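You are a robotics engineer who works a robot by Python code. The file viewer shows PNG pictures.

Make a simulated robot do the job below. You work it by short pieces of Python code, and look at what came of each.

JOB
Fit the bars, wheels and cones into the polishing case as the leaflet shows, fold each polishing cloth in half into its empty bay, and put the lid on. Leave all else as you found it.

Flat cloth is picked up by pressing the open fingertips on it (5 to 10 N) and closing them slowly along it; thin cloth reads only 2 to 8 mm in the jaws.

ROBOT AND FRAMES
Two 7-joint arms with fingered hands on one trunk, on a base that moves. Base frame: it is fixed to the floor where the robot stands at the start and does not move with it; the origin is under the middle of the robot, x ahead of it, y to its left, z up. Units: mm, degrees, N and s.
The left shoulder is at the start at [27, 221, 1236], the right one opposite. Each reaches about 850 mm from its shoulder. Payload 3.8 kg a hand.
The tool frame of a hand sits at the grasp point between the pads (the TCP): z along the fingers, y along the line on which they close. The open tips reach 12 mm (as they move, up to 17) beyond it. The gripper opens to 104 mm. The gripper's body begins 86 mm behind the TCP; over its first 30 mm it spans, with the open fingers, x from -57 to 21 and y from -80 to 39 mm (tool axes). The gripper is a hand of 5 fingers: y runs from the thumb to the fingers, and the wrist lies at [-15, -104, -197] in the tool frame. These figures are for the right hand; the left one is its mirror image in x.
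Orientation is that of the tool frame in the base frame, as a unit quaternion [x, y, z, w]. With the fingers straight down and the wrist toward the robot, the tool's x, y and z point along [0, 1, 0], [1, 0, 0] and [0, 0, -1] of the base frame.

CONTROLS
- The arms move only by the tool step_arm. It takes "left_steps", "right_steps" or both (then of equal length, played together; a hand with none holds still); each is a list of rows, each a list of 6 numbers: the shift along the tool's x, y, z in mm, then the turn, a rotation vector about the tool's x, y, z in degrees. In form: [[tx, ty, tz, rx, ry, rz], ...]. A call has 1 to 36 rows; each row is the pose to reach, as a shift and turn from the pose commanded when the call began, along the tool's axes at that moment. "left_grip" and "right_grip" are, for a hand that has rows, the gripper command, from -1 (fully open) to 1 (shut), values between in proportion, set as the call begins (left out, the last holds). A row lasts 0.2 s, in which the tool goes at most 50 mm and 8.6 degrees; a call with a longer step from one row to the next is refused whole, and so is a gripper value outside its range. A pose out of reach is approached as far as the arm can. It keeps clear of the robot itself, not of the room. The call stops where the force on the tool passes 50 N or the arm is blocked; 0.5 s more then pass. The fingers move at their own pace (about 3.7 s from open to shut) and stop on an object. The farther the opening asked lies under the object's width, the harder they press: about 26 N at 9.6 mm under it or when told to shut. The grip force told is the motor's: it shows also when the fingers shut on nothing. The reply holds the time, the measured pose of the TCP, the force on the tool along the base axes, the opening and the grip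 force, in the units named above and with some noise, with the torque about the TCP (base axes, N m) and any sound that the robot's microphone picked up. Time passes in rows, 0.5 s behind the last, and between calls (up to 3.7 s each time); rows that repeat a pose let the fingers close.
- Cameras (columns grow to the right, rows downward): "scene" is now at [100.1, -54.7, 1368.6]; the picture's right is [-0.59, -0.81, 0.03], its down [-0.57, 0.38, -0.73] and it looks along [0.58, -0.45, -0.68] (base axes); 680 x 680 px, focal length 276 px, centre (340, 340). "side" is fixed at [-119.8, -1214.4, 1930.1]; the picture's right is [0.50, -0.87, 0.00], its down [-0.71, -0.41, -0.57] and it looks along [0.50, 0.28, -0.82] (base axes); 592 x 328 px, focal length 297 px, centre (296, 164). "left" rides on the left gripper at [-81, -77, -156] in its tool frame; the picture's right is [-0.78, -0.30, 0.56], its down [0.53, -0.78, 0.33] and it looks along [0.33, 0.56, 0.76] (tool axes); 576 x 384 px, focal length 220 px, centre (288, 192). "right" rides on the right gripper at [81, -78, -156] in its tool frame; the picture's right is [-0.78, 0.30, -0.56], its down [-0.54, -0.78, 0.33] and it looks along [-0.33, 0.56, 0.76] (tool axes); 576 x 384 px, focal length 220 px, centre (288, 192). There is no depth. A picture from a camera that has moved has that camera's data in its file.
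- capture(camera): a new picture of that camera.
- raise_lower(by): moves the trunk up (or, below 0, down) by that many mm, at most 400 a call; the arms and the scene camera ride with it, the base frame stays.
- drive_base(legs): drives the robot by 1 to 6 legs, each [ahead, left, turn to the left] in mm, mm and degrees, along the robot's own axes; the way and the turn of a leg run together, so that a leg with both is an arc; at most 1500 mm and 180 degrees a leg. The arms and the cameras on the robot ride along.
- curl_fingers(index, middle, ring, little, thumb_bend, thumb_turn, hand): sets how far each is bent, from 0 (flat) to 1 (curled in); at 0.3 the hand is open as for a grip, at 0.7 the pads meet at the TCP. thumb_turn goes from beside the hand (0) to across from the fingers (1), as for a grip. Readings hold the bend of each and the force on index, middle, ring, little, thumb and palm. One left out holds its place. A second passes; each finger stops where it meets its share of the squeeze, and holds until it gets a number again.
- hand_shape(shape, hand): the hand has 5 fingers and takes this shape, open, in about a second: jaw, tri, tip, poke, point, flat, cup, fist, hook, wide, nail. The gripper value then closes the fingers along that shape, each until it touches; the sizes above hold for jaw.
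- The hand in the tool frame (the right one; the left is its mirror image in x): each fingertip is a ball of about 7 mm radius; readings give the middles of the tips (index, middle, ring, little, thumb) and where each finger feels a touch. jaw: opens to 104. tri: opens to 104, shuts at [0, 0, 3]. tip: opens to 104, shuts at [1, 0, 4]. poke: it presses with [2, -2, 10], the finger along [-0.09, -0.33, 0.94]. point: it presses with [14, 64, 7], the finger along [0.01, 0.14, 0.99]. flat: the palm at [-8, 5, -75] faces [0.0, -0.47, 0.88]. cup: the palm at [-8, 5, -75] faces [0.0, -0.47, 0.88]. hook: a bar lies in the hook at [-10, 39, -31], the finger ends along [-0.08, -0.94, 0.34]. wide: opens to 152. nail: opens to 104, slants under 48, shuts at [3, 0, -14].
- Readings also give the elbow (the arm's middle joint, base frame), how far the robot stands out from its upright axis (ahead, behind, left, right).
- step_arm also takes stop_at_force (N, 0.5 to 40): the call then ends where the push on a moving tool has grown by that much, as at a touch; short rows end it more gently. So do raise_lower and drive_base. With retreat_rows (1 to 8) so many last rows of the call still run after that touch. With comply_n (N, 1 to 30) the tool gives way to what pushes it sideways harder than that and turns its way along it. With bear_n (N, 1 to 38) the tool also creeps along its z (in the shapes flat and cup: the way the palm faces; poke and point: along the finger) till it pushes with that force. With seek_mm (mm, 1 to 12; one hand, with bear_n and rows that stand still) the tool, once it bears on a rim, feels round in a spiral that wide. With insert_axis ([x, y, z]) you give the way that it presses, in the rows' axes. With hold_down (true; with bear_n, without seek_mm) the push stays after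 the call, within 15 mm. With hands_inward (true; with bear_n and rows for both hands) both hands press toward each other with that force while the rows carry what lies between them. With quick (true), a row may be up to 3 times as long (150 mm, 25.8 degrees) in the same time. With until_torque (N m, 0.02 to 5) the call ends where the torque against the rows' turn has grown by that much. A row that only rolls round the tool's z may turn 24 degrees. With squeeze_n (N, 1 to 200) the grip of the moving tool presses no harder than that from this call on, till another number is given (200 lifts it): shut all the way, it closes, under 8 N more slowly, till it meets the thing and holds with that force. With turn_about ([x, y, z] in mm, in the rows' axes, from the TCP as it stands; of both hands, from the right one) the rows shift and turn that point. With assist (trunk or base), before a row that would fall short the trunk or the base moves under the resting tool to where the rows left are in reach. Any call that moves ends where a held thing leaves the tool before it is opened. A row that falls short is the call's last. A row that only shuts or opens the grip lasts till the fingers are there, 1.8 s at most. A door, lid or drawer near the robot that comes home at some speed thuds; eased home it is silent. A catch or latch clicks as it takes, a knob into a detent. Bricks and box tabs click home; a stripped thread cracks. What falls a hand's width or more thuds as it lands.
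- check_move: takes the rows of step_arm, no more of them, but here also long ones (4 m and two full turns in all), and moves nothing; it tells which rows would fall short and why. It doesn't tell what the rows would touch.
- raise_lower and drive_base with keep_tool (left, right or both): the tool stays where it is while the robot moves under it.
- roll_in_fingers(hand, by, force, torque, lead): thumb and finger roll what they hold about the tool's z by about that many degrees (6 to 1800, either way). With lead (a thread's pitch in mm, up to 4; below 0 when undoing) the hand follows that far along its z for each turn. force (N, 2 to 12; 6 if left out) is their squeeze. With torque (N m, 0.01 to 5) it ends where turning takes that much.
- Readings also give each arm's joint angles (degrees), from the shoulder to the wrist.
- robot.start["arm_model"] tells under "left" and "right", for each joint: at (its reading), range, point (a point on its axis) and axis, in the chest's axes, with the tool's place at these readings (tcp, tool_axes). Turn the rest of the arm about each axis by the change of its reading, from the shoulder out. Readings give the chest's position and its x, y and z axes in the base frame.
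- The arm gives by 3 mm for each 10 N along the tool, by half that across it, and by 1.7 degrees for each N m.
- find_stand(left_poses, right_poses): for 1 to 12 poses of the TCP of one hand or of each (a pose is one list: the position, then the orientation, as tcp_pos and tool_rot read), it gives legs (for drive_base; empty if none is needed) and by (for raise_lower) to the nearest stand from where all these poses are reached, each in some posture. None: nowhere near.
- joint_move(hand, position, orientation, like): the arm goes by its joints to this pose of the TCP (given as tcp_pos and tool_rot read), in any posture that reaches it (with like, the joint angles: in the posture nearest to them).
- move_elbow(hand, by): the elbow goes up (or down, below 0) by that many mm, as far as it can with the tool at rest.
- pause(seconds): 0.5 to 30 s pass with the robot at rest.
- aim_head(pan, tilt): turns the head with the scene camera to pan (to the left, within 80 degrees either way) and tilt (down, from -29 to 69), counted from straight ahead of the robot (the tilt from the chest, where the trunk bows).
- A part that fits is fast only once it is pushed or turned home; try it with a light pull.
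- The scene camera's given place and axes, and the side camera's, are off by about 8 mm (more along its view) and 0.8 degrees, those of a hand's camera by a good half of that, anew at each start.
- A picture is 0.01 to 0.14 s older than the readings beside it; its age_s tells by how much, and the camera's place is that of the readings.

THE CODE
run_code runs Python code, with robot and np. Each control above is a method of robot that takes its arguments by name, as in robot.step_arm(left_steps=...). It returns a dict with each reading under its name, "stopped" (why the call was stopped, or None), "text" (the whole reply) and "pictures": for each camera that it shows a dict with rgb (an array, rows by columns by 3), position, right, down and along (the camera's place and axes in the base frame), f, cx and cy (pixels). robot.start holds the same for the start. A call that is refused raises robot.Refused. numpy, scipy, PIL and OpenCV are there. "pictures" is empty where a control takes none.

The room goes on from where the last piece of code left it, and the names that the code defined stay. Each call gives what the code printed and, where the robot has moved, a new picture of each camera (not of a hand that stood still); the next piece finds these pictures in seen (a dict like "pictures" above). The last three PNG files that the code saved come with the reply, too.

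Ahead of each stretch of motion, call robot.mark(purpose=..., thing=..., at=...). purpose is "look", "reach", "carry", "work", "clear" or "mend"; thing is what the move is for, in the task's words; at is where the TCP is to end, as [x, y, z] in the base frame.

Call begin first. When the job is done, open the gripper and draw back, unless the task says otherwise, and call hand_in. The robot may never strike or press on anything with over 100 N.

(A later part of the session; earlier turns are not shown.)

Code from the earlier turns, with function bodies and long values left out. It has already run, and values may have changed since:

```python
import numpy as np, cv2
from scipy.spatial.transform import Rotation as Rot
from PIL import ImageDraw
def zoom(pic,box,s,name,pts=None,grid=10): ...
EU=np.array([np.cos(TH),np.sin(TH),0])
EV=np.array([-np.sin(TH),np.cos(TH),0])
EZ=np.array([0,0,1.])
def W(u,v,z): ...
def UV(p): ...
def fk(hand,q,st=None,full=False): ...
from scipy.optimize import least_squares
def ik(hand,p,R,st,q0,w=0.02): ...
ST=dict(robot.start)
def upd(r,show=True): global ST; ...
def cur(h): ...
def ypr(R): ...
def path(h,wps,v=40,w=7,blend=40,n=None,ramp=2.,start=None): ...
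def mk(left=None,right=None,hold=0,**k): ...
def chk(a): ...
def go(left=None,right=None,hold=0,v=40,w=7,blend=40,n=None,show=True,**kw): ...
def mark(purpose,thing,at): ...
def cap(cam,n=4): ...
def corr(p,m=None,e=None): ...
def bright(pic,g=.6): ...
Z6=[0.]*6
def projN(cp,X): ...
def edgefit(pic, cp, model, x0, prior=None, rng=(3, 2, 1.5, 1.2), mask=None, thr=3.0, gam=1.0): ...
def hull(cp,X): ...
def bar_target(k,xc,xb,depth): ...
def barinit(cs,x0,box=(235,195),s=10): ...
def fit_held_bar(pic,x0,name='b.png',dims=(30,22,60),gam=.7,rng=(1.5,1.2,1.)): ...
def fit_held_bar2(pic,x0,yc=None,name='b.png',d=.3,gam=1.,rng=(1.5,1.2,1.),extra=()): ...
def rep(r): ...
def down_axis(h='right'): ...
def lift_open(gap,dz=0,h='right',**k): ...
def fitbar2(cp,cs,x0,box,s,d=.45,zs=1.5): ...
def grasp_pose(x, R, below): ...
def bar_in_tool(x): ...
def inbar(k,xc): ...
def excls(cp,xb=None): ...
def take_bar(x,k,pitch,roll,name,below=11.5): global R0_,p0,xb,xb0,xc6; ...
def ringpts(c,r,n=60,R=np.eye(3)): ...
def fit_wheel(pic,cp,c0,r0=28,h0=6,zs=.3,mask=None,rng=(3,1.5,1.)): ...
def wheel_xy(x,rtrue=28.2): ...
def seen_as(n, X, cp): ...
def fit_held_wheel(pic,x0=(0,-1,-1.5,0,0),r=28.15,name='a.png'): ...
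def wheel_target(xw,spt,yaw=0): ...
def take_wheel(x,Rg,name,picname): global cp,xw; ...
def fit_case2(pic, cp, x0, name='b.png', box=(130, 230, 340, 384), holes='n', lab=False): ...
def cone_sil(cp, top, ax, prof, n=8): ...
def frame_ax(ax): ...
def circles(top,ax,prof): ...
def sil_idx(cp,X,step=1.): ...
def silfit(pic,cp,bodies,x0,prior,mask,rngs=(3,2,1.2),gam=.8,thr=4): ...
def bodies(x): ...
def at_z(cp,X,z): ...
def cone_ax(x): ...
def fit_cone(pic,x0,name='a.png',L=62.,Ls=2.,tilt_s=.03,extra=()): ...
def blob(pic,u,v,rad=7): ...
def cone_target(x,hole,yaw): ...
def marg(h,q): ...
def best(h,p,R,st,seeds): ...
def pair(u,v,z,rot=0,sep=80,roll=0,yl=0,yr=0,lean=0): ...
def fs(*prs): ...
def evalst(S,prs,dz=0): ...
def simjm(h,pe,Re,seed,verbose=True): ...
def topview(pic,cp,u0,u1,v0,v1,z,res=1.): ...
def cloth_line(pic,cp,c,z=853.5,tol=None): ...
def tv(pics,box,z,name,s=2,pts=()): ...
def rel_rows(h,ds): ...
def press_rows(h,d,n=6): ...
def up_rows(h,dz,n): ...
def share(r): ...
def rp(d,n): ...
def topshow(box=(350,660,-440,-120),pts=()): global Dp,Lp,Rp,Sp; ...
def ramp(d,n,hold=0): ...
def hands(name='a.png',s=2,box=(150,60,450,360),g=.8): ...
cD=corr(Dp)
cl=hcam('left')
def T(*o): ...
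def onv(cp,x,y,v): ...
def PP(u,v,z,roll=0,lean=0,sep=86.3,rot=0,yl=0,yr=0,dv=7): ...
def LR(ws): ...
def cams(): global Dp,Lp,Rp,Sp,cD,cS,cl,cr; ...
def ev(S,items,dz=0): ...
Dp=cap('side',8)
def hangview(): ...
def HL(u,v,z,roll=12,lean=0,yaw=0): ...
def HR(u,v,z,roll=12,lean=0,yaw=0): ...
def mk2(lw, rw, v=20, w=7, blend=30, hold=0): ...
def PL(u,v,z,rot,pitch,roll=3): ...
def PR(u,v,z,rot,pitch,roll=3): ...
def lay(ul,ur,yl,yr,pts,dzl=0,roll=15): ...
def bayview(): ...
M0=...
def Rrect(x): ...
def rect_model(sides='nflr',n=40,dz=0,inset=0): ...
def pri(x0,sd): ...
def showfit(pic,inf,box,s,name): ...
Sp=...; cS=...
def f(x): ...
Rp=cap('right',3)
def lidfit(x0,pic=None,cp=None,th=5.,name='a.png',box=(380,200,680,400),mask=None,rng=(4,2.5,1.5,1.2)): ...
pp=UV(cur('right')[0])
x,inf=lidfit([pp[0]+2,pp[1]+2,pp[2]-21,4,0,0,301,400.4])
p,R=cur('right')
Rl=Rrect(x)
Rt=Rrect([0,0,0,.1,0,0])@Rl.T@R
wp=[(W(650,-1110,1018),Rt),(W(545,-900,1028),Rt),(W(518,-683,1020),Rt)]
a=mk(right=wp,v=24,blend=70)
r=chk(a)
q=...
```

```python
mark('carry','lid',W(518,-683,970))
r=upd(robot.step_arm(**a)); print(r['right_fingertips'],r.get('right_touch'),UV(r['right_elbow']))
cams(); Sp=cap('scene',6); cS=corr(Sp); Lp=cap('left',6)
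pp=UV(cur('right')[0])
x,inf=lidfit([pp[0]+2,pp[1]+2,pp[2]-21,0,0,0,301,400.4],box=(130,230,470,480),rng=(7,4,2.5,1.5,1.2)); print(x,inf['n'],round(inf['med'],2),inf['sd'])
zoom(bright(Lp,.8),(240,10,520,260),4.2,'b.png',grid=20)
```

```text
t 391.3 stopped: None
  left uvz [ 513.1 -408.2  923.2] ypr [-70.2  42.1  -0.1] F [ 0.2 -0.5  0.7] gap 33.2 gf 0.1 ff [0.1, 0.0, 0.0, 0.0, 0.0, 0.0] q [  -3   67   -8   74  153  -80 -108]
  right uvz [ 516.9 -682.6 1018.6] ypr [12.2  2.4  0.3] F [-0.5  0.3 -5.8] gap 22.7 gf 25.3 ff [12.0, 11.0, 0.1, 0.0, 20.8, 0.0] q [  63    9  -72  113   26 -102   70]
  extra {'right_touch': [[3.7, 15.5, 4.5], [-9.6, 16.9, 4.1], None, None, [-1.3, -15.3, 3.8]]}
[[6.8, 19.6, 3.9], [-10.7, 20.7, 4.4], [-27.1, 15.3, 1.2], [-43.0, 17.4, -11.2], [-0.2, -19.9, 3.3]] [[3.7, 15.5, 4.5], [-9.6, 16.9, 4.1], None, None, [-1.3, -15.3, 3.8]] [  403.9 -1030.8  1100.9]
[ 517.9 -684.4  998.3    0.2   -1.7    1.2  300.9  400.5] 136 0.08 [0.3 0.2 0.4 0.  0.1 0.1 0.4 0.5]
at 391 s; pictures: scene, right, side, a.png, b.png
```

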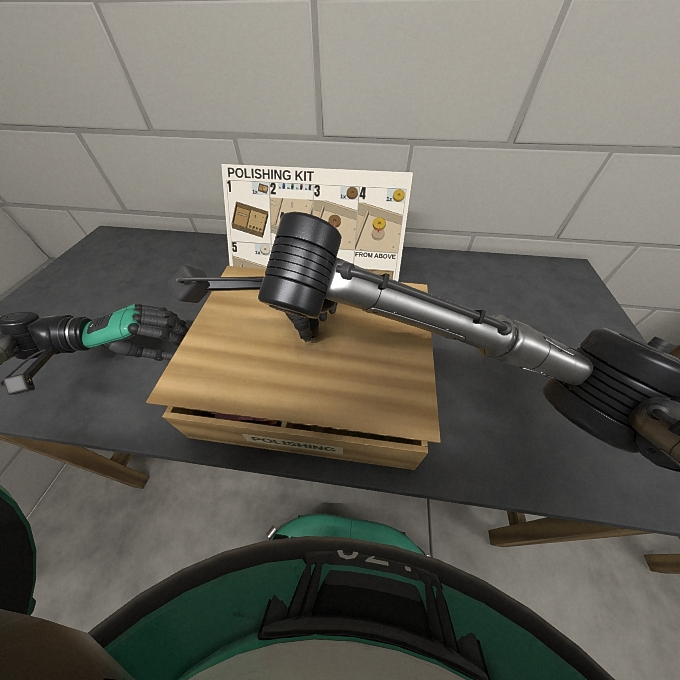

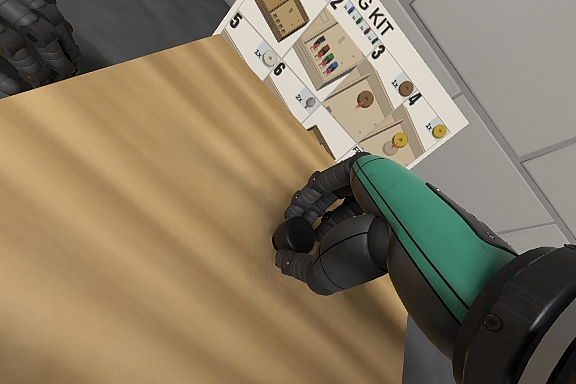

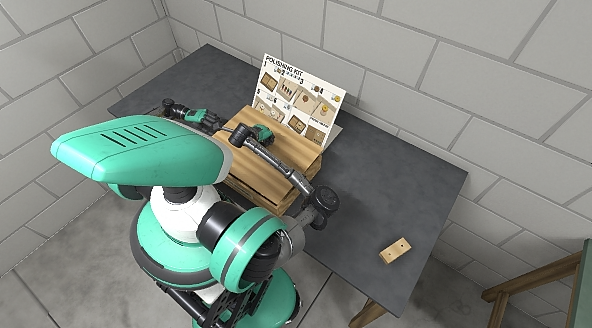

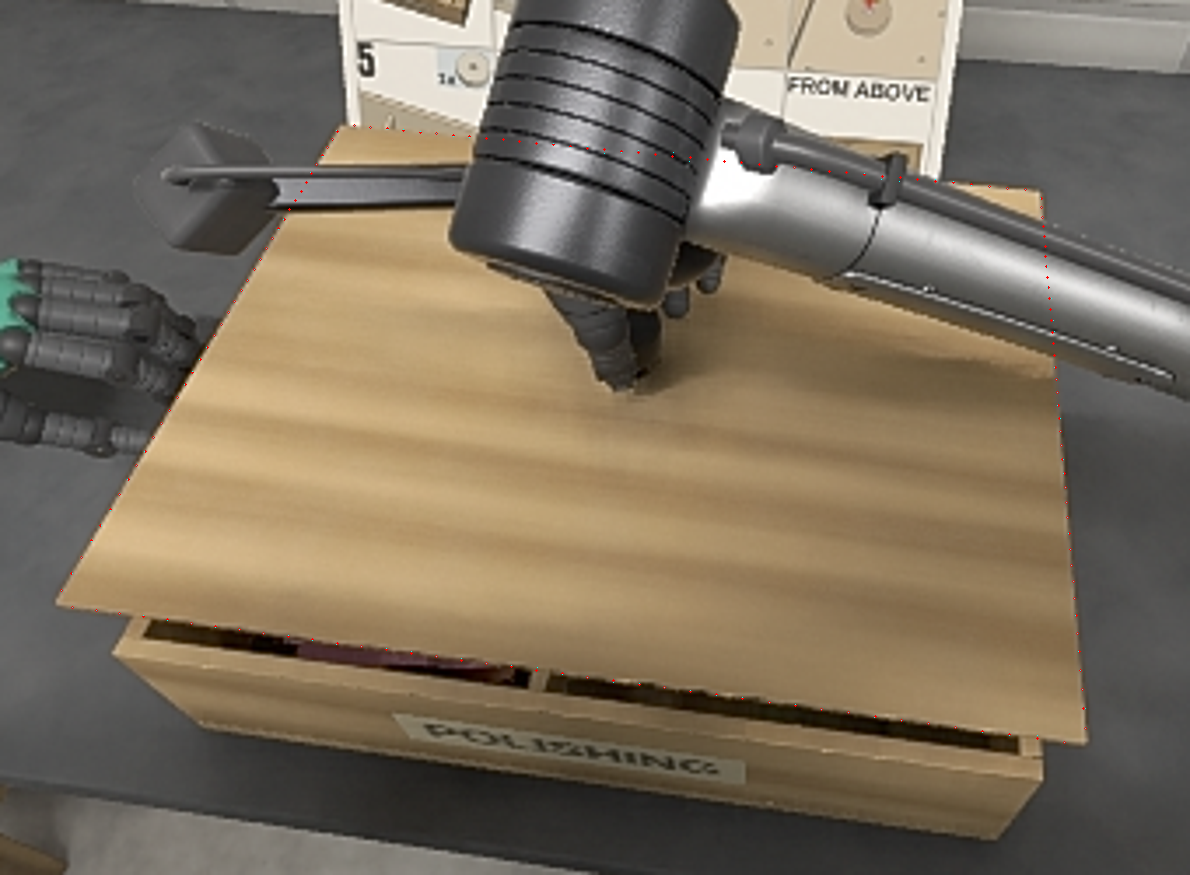

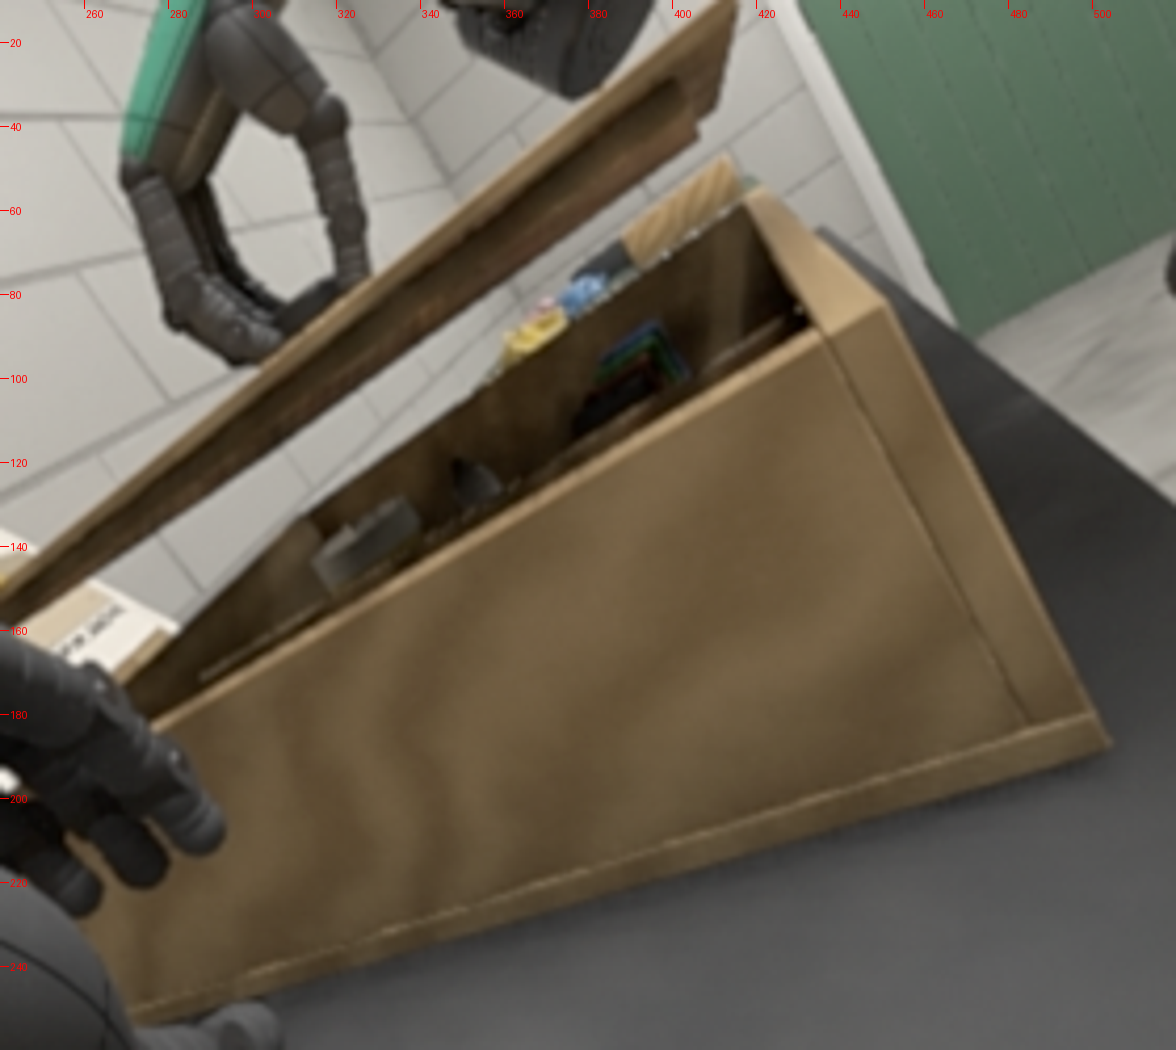

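```python
import inspect
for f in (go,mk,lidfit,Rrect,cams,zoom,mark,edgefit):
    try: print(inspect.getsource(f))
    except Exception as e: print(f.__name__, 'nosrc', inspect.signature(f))
cams()
from PIL import Image
Image.fromarray(Sp).save('/tmp/s.png') if isinstance(Sp,np.ndarray) else print(type(Sp))
```

```text
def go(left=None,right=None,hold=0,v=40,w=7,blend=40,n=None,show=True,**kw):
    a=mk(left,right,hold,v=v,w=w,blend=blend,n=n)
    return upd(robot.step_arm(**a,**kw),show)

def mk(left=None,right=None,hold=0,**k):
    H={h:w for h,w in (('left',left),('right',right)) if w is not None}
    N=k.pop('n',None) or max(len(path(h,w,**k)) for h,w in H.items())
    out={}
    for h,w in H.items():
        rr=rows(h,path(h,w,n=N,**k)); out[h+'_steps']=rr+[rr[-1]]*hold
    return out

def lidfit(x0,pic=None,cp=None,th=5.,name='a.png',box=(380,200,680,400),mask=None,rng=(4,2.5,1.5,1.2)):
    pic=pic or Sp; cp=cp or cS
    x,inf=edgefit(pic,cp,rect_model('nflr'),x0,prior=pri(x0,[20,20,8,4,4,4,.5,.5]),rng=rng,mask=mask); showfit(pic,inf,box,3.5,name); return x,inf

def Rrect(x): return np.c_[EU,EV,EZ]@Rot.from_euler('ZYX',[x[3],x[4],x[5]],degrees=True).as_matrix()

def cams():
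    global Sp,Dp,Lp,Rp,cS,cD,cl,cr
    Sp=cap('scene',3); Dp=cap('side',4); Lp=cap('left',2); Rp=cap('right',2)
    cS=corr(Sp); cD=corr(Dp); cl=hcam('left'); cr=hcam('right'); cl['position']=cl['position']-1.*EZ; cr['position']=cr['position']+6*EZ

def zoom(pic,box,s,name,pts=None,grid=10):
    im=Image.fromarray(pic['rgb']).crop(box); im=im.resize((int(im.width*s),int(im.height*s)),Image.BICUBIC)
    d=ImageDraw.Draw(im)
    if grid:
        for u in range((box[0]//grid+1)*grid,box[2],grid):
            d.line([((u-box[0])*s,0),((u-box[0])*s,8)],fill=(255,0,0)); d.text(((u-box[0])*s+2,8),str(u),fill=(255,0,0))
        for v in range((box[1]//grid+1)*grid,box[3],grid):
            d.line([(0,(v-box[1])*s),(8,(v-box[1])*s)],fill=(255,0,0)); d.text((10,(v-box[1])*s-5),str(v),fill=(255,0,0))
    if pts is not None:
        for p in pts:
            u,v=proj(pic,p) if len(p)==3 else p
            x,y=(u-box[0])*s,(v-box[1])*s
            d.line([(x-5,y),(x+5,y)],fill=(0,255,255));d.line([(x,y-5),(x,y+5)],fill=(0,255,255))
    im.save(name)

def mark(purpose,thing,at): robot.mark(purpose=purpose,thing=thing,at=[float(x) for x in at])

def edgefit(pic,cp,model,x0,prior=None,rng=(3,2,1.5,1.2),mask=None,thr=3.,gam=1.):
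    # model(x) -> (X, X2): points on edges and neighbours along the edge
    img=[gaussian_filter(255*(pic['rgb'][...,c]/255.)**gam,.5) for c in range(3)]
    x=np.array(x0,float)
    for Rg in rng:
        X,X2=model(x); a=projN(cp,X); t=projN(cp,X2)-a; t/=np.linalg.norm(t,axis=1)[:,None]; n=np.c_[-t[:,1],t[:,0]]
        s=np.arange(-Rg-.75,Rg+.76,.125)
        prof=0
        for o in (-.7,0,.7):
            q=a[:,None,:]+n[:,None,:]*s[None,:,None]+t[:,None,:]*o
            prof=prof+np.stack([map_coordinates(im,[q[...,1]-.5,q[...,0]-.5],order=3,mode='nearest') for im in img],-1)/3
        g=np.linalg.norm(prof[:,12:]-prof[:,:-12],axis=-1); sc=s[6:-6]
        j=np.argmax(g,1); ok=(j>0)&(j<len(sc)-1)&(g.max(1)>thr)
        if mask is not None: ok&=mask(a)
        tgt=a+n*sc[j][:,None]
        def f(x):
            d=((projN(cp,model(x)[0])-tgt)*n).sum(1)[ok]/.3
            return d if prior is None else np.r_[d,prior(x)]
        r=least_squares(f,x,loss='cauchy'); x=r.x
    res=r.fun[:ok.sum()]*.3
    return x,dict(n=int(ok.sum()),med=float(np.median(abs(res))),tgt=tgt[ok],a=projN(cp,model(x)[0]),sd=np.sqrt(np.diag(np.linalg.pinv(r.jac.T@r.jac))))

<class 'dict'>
at 391 s; pictures: none, as the robot has not moved
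```

```python
zoom(Lp,(0,0,576,384),2,'a.png',grid=50)
zoom(Dp,(200,60,420,260),5,'b.png',grid=20)
zoom(Sp,(100,200,500,520),3,'c.png',grid=20)
p,R=cur('right'); print(UV(p),ypr(R))
print(cl['position'],UV(cl['position']), UV(cD['position']),UV(cS['position']))
```

```text
[ 516.9 -682.6 1018.6] [12.2  2.4  0.3]
[ 341.1 -325.4  986.4] [ 376.7 -283.3  986.4] [   23.9 -1216.4  1930.2] [ 233.8 -777.  1346.7]
at 391 s; pictures: a.png, b.png, c.png
```

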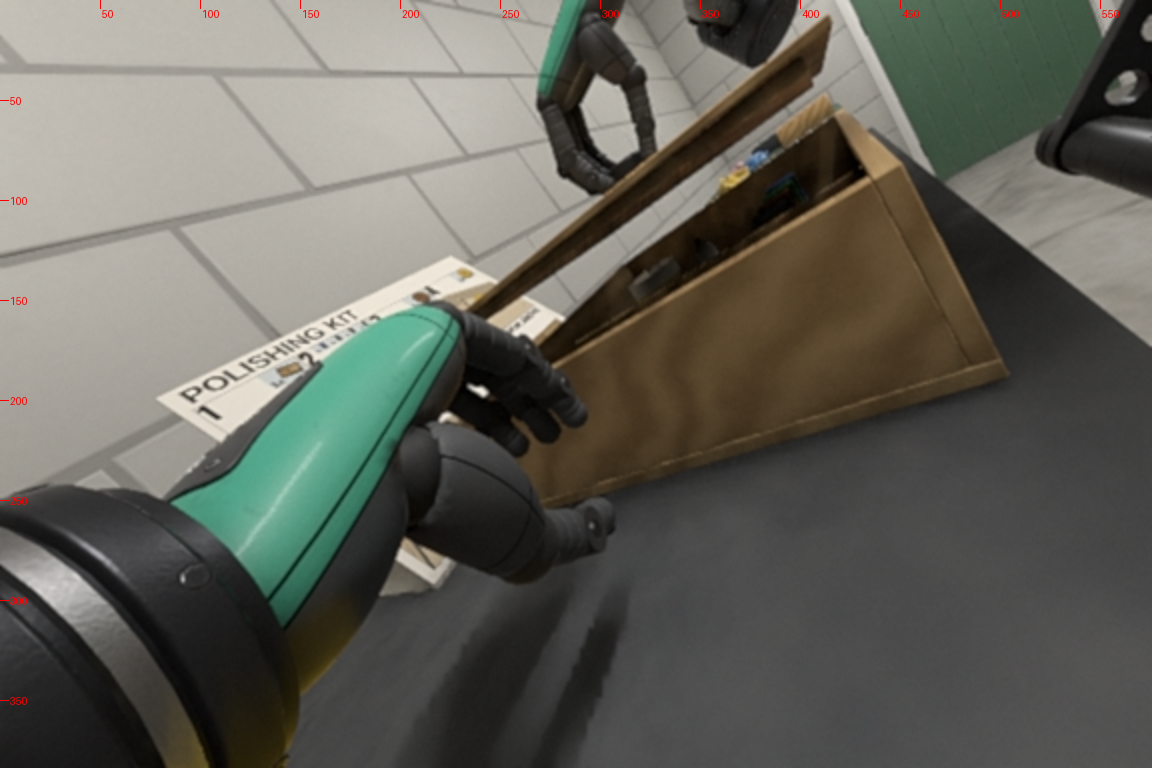

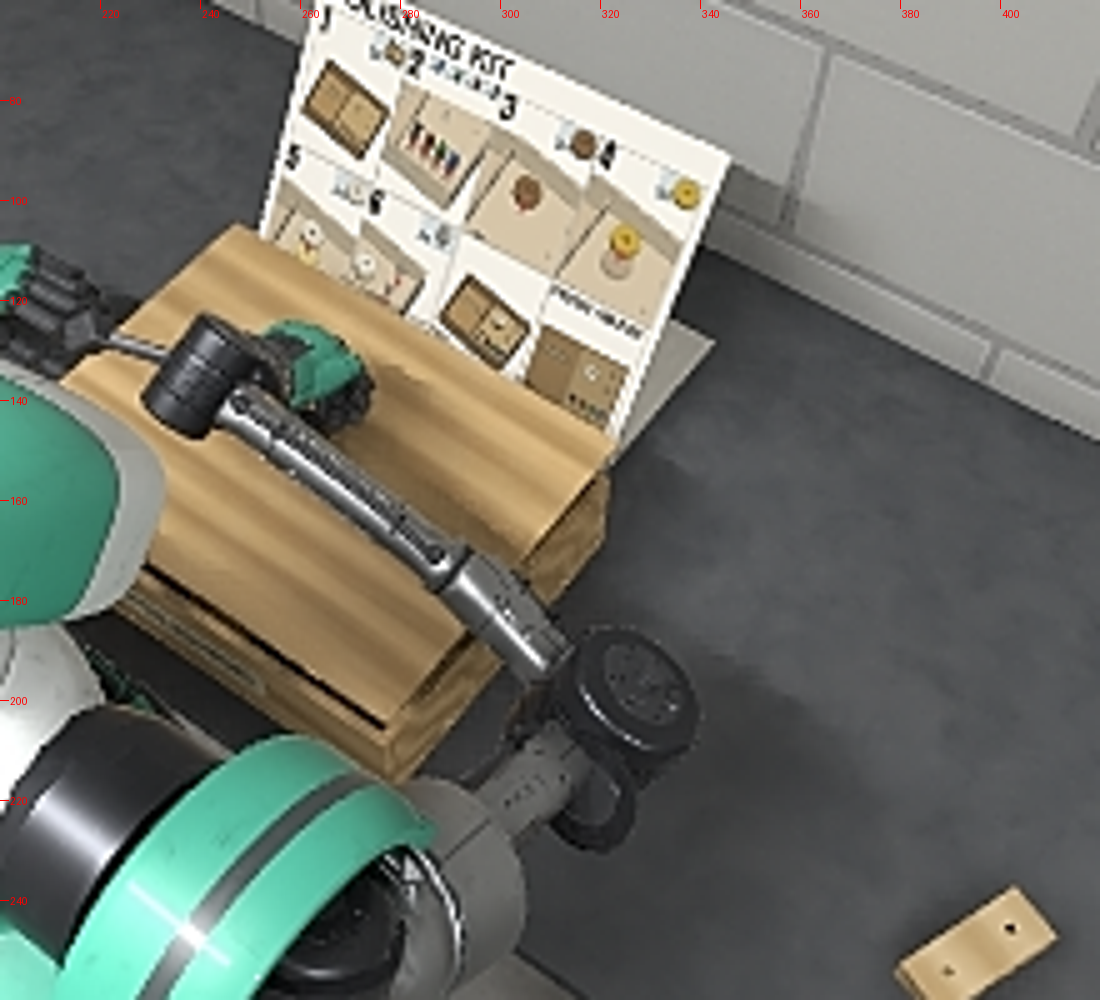

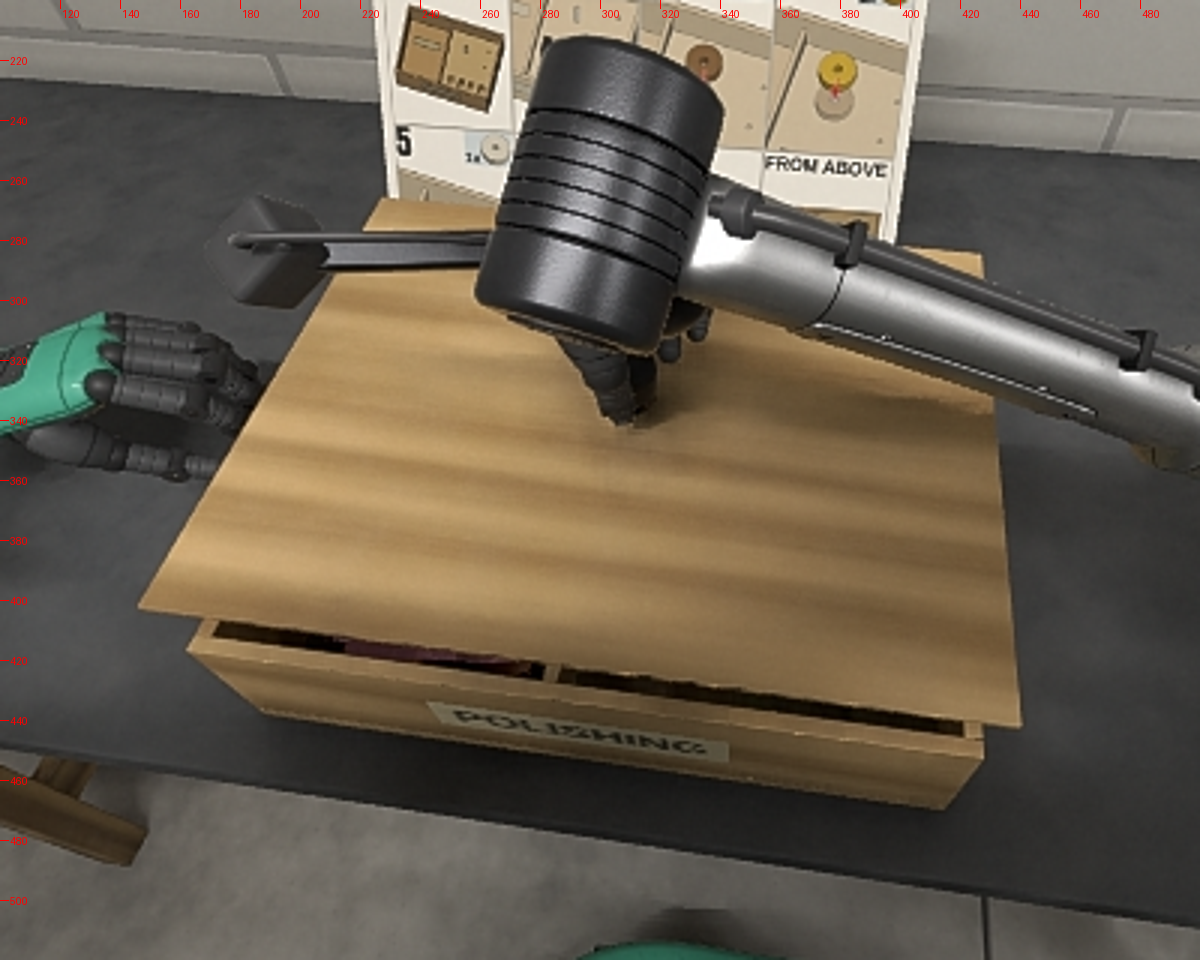

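```python
x,inf=lidfit([517.9,-684.4,998.3,0.2,-1.7,1.2,301,400.4],box=(130,230,470,480),name='c.png')
print(np.round(x,2),inf['n'],inf['med'],np.round(inf['sd'],2))
xl=x.copy()
xc=np.array([519.6,-679.4,944.5,.1,0,0,299,401])
def corners(x,dz=0,inset=0):
    c=W(*x[:3]); R=Rrect(x); a,b=x[6]/2-inset,x[7]/2-inset
    return np.array([c+R@np.array([sa*a,sb*b,dz]) for sa,sb in((-1,1),(-1,-1),(1,-1),(1,1))])
def over(pic,cp,polys,box,s,name,gain=1.):
    im=Image.fromarray(np.clip(255*(pic['rgb']/255.)**gain,0,255).astype(np.uint8)).crop(box); im=im.resize((int(im.width*s),int(im.height*s)),Image.BICUBIC)
    d=ImageDraw.Draw(im)
    for P,col in polys:
        a=(projN(cp,P)-box[:2])*s
        d.line([tuple(q) for q in a]+[tuple(a[0])],fill=col,width=1)
    im.save(name)
over(Lp,cl,[(corners(xl),(0,255,255)),(corners(xc),(255,0,0)),(corners(xc,-91.5),(255,0,0))],(220,0,520,260),4,'a.png',.7)
over(Lp,cl,[],(220,0,520,260),4,'b.png',.6)
```

```text
[ 517.9 -684.4  998.2    0.2   -1.7    1.2  300.9  400.5] 134 0.1012734218266795 [0.3 0.2 0.4 0.1 0.1 0.1 0.4 0.5]
at 391 s; pictures: c.png, a.png, b.png
```

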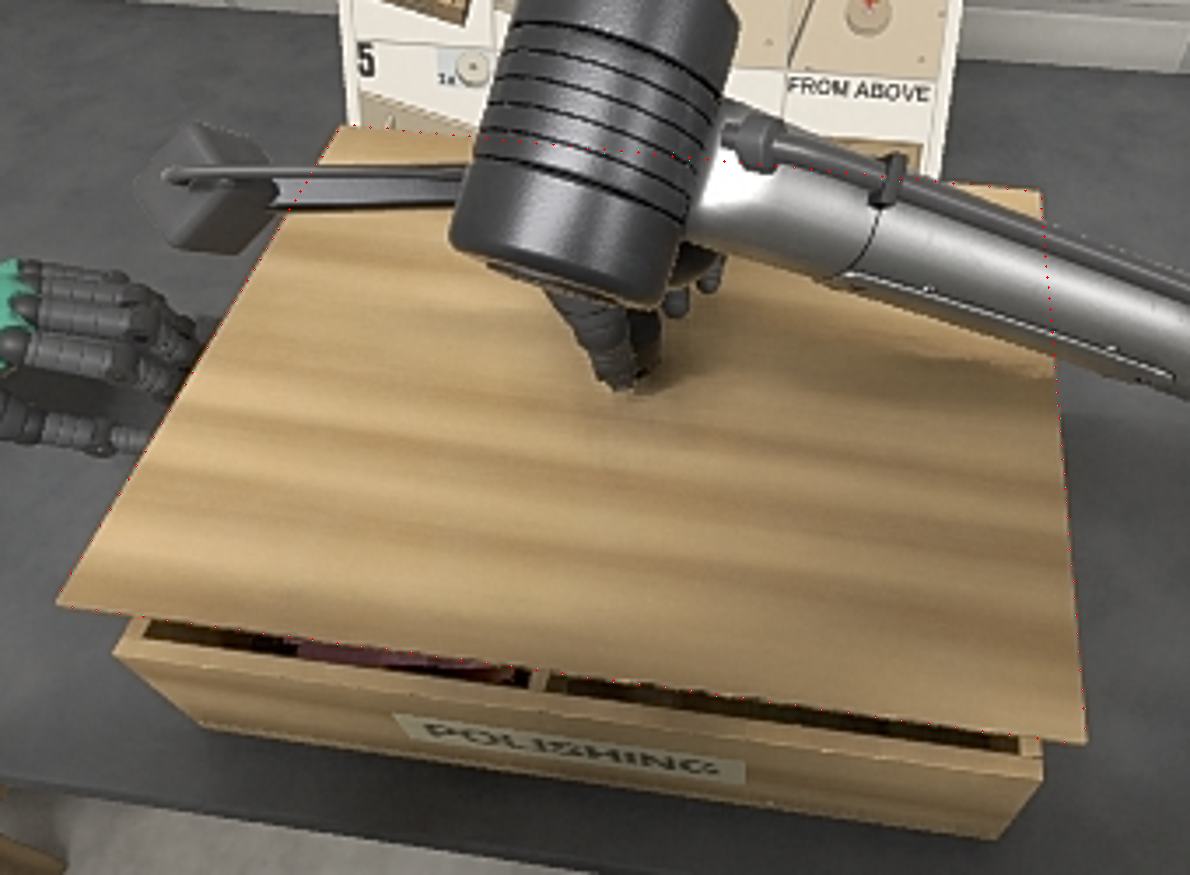

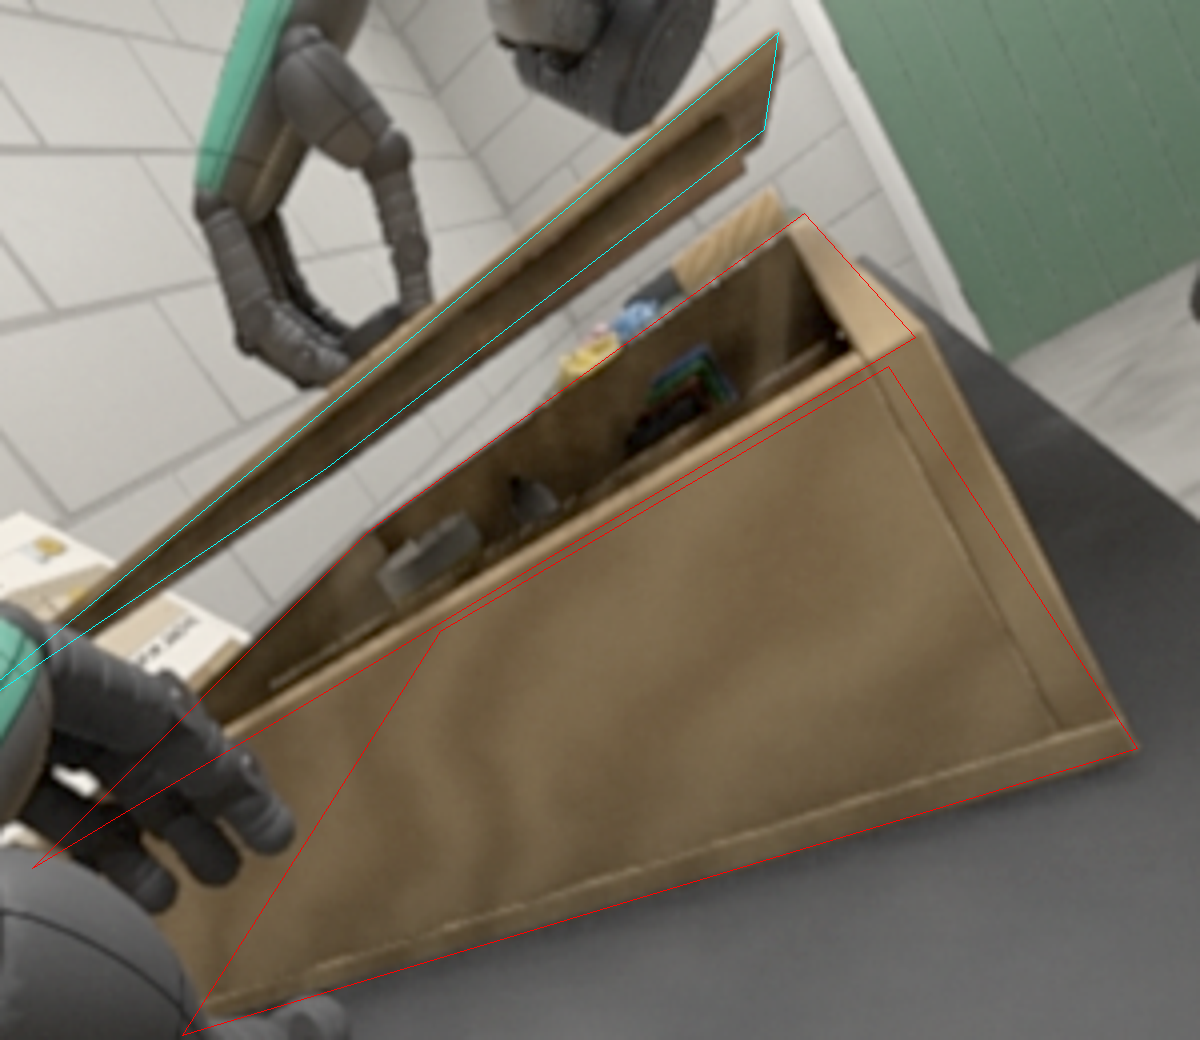

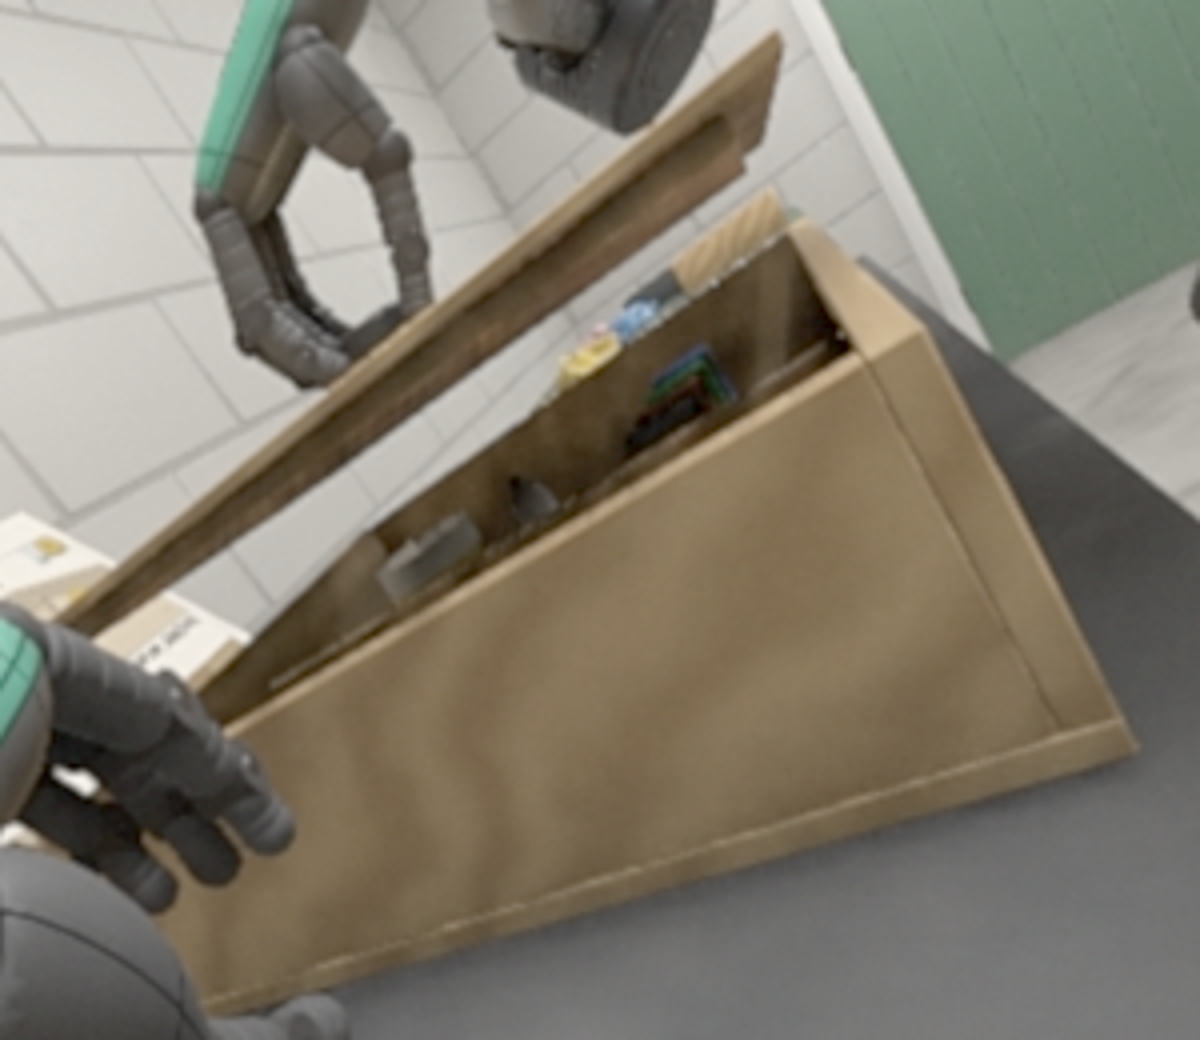

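```python
p,R=cur('right'); print(UV(p),ypr(R))
# refine left camera on case corners/edges (picked in 4x zoom, box 220,0)
def z2p(x,y): return np.array([220+x/4,y/4])
C=corners(xc); Cb=corners(xc,-91.5)
pts=[(C[0],z2p(922,326)),(Cb[0],z2p(1138,747)),(C[1],z2p(805,217)),(C[2],z2p(368,530))]
lines=[((C[0],C[3]),z2p(240,738)),((C[0],C[3]),z2p(600,513)),((Cb[0],Cb[3]),z2p(240,1014)),((Cb[0],Cb[3]),z2p(700,876)),((C[2],C[3]),z2p(205,686))]
def camx(c,x):
    Rr=Rot.from_rotvec(np.radians(x[3:6])).as_matrix(); d=dict(c)
    d['position']=c['position']+x[:3]
    for k in('right','down','along'): d[k]=Rr@np.array(c[k])
    return d
def ld(cp,A,B,q):
    a,b=projN(cp,np.array([A,B])); t=(b-a)/np.linalg.norm(b-a); return t[0]*(q-a)[1]-t[1]*(q-a)[0]
def f(x):
    cp=camx(cl,x); r=[]
    for P,q in pts: r+=list((projN(cp,P[None])[0]-q)/.5)
    for (A,B),q in lines: r.append(ld(cp,A,B,q)/.5)
    return np.r_[r,x[:3]/4,x[3:]/.7]
s=least_squares(f,np.zeros(6)); print(np.round(s.x,2),np.round(s.fun,1)); cl2=camx(cl,s.x)
# lid: left top edge in left camera + scene edge points
tg=inf['tgt']
lp=[z2p(85,592),z2p(240,459),z2p(480,267),z2p(700,92)]
def seglid(x,cp,q):
    Cc=corners(x); a=projN(cp,Cc); out=[]
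    for i in range(4):
        A,B=a[i],a[(i+1)%4]; t=(B-A)/np.linalg.norm(B-A); out.append(t[0]*(q-A)[:,1]-t[1]*(q-A)[:,0])
    out=np.array(out); return out[np.argmin(abs(out),0),np.arange(len(q))]
def g(x):
    Cc=corners(x)
    r=list(seglid(x,cS,tg)/.6)
    r+=[ld(cl2,Cc[0],Cc[3],q)/.3 for q in lp]
    r+=list((projN(cl2,Cc[0][None])[0]-z2p(778,30))/.4)
    r+=list((projN(cl2,corners(x,-4)[1][None])[0]-z2p(765,136))/.5)
    return np.r_[r,(x[6]-300)/1,(x[7]-400.5)/1]
s2=least_squares(g,xl,loss='soft_l1'); xl2=s2.x; print(np.round(xl2,2),np.round(s2.fun[-10:],1))
over(Lp,cl2,[(corners(xl2),(0,255,255)),(corners(xc),(255,0,0)),(corners(xl2,-10,12),(255,255,0))],(220,0,520,260),4,'a.png',.7)
```

```text
[ 516.9 -682.6 1018.6] [12.2  2.4  0.3]
[ 2.  -1.  -2.9 -0.3  0.5 -0.2] [-0.8  0.   0.6 -0.6  0.3 -0.6 -0.8  0.7 -1.9  2.1 -0.4  0.2  0.6  0.5 -0.2 -0.7 -0.5  0.8 -0.3]
[ 517.1 -684.4  998.8    0.    -2.     1.   298.8  400.3] [ 0.3  4.5  1.8 -1.2  2.1 -4.   2.6  1.1 -1.2 -0.2]
at 391 s; pictures: a.png
```

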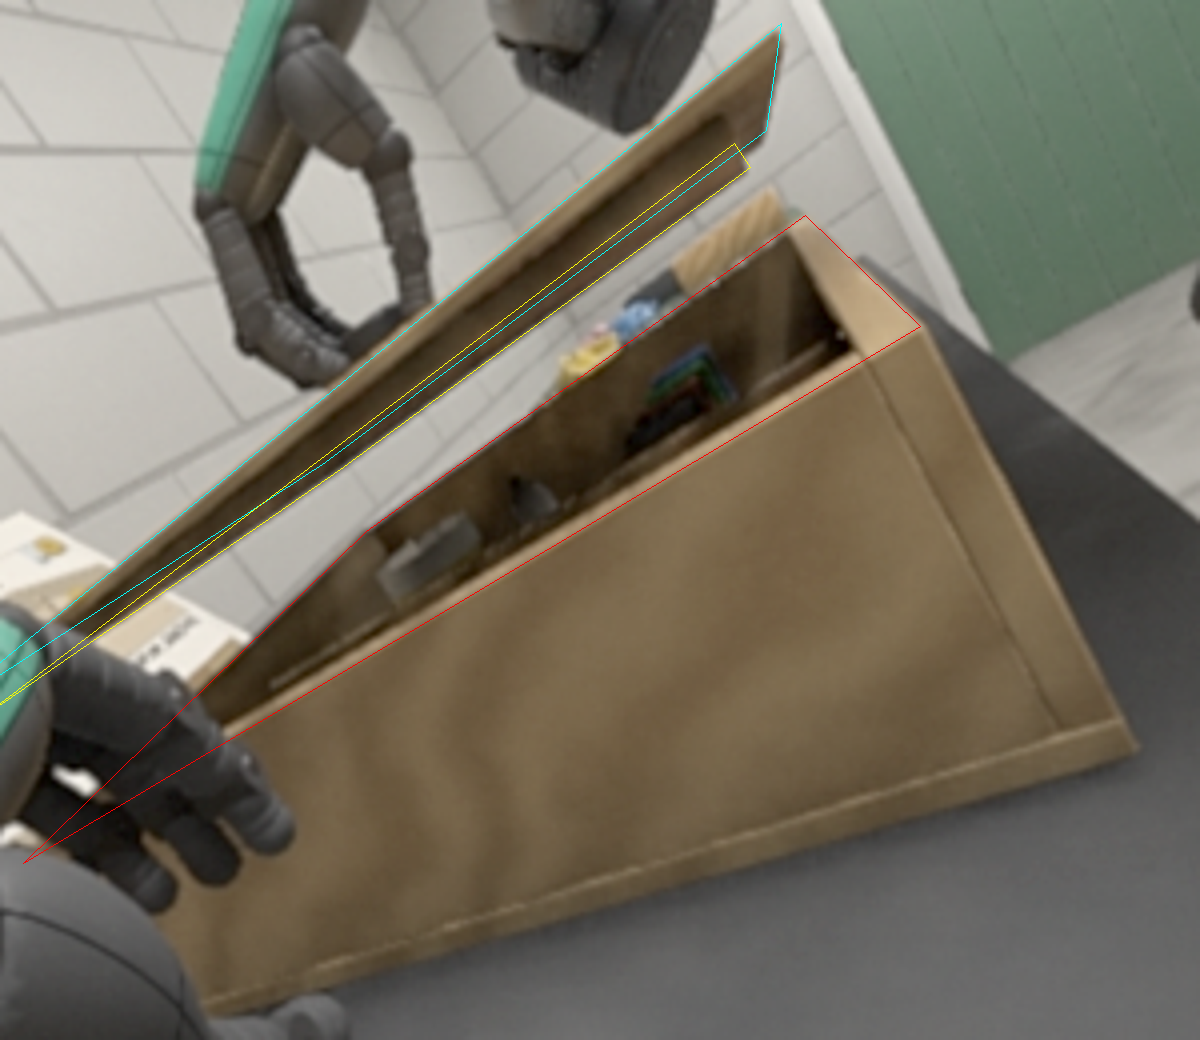

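```python
x=xl2.copy(); x[0]=517.5; x[4]=-2.15; x[5]=1.1; x[3]=.1
p,R=cur('right')
dR=Rrect([0,0,0,.1,0,0])@Rrect(x).T
c=W(*x[:3]); ct=W(519.4,-679.4,962)
pt=ct+dR@(p-c); Rt=dR@R
print(UV(pt),ypr(Rt))
mark('carry','lid',pt)
r=go(right=[(pt,Rt)],v=10,stop_at_force=5)
cams()
x,inf=lidfit([519.4,-679.4,962,0.1,0,0,300,400.4],box=(130,230,470,480),name='c.png')
print(np.round(x,2),inf['n'],inf['med']); xl=x.copy()
cl2=camx(cl,s.x)
over(Lp,cl2,[(corners(xl),(0,255,255)),(corners(xc),(255,0,0))],(240,40,500,240),4.5,'a.png',.7)
over(Lp,cl2,[],(240,40,500,240),4.5,'b.png',.7)
```

```text
[ 519.5 -677.2  981.7] [12.2  0.1  0.9]
t 393.6 stopped: None
  left uvz [ 513.3 -408.4  923. ] ypr [-70.2  42.1  -0.1] F [ 0.1 -0.4  0.5] gap 33.2 gf 0.0 ff [0.0, 0.0, 0.0, 0.0, 0.1, 0.1] q [  -3   67   -8   74  153  -80 -108]
  right uvz [ 520.1 -677.4  981.8] ypr [12.2 -0.1  1. ] F [-0.4 -0.  -5.8] gap 22.7 gf 26.1 ff [12.1, 11.1, 0.0, 0.0, 20.7, 0.0] q [ 61   9 -74 109  25 -99  69]
  extra {'right_touch': [[3.8, 15.8, 4.5], [-9.2, 17.4, 3.9], None, None, [-0.9, -14.8, 3.9]]}
[ 520.4 -679.4  961.5    0.2    0.3    0.   300.1  400.3] 142 0.0864857977760907
at 394 s; pictures: scene, right, side, c.png, a.png, b.png
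```

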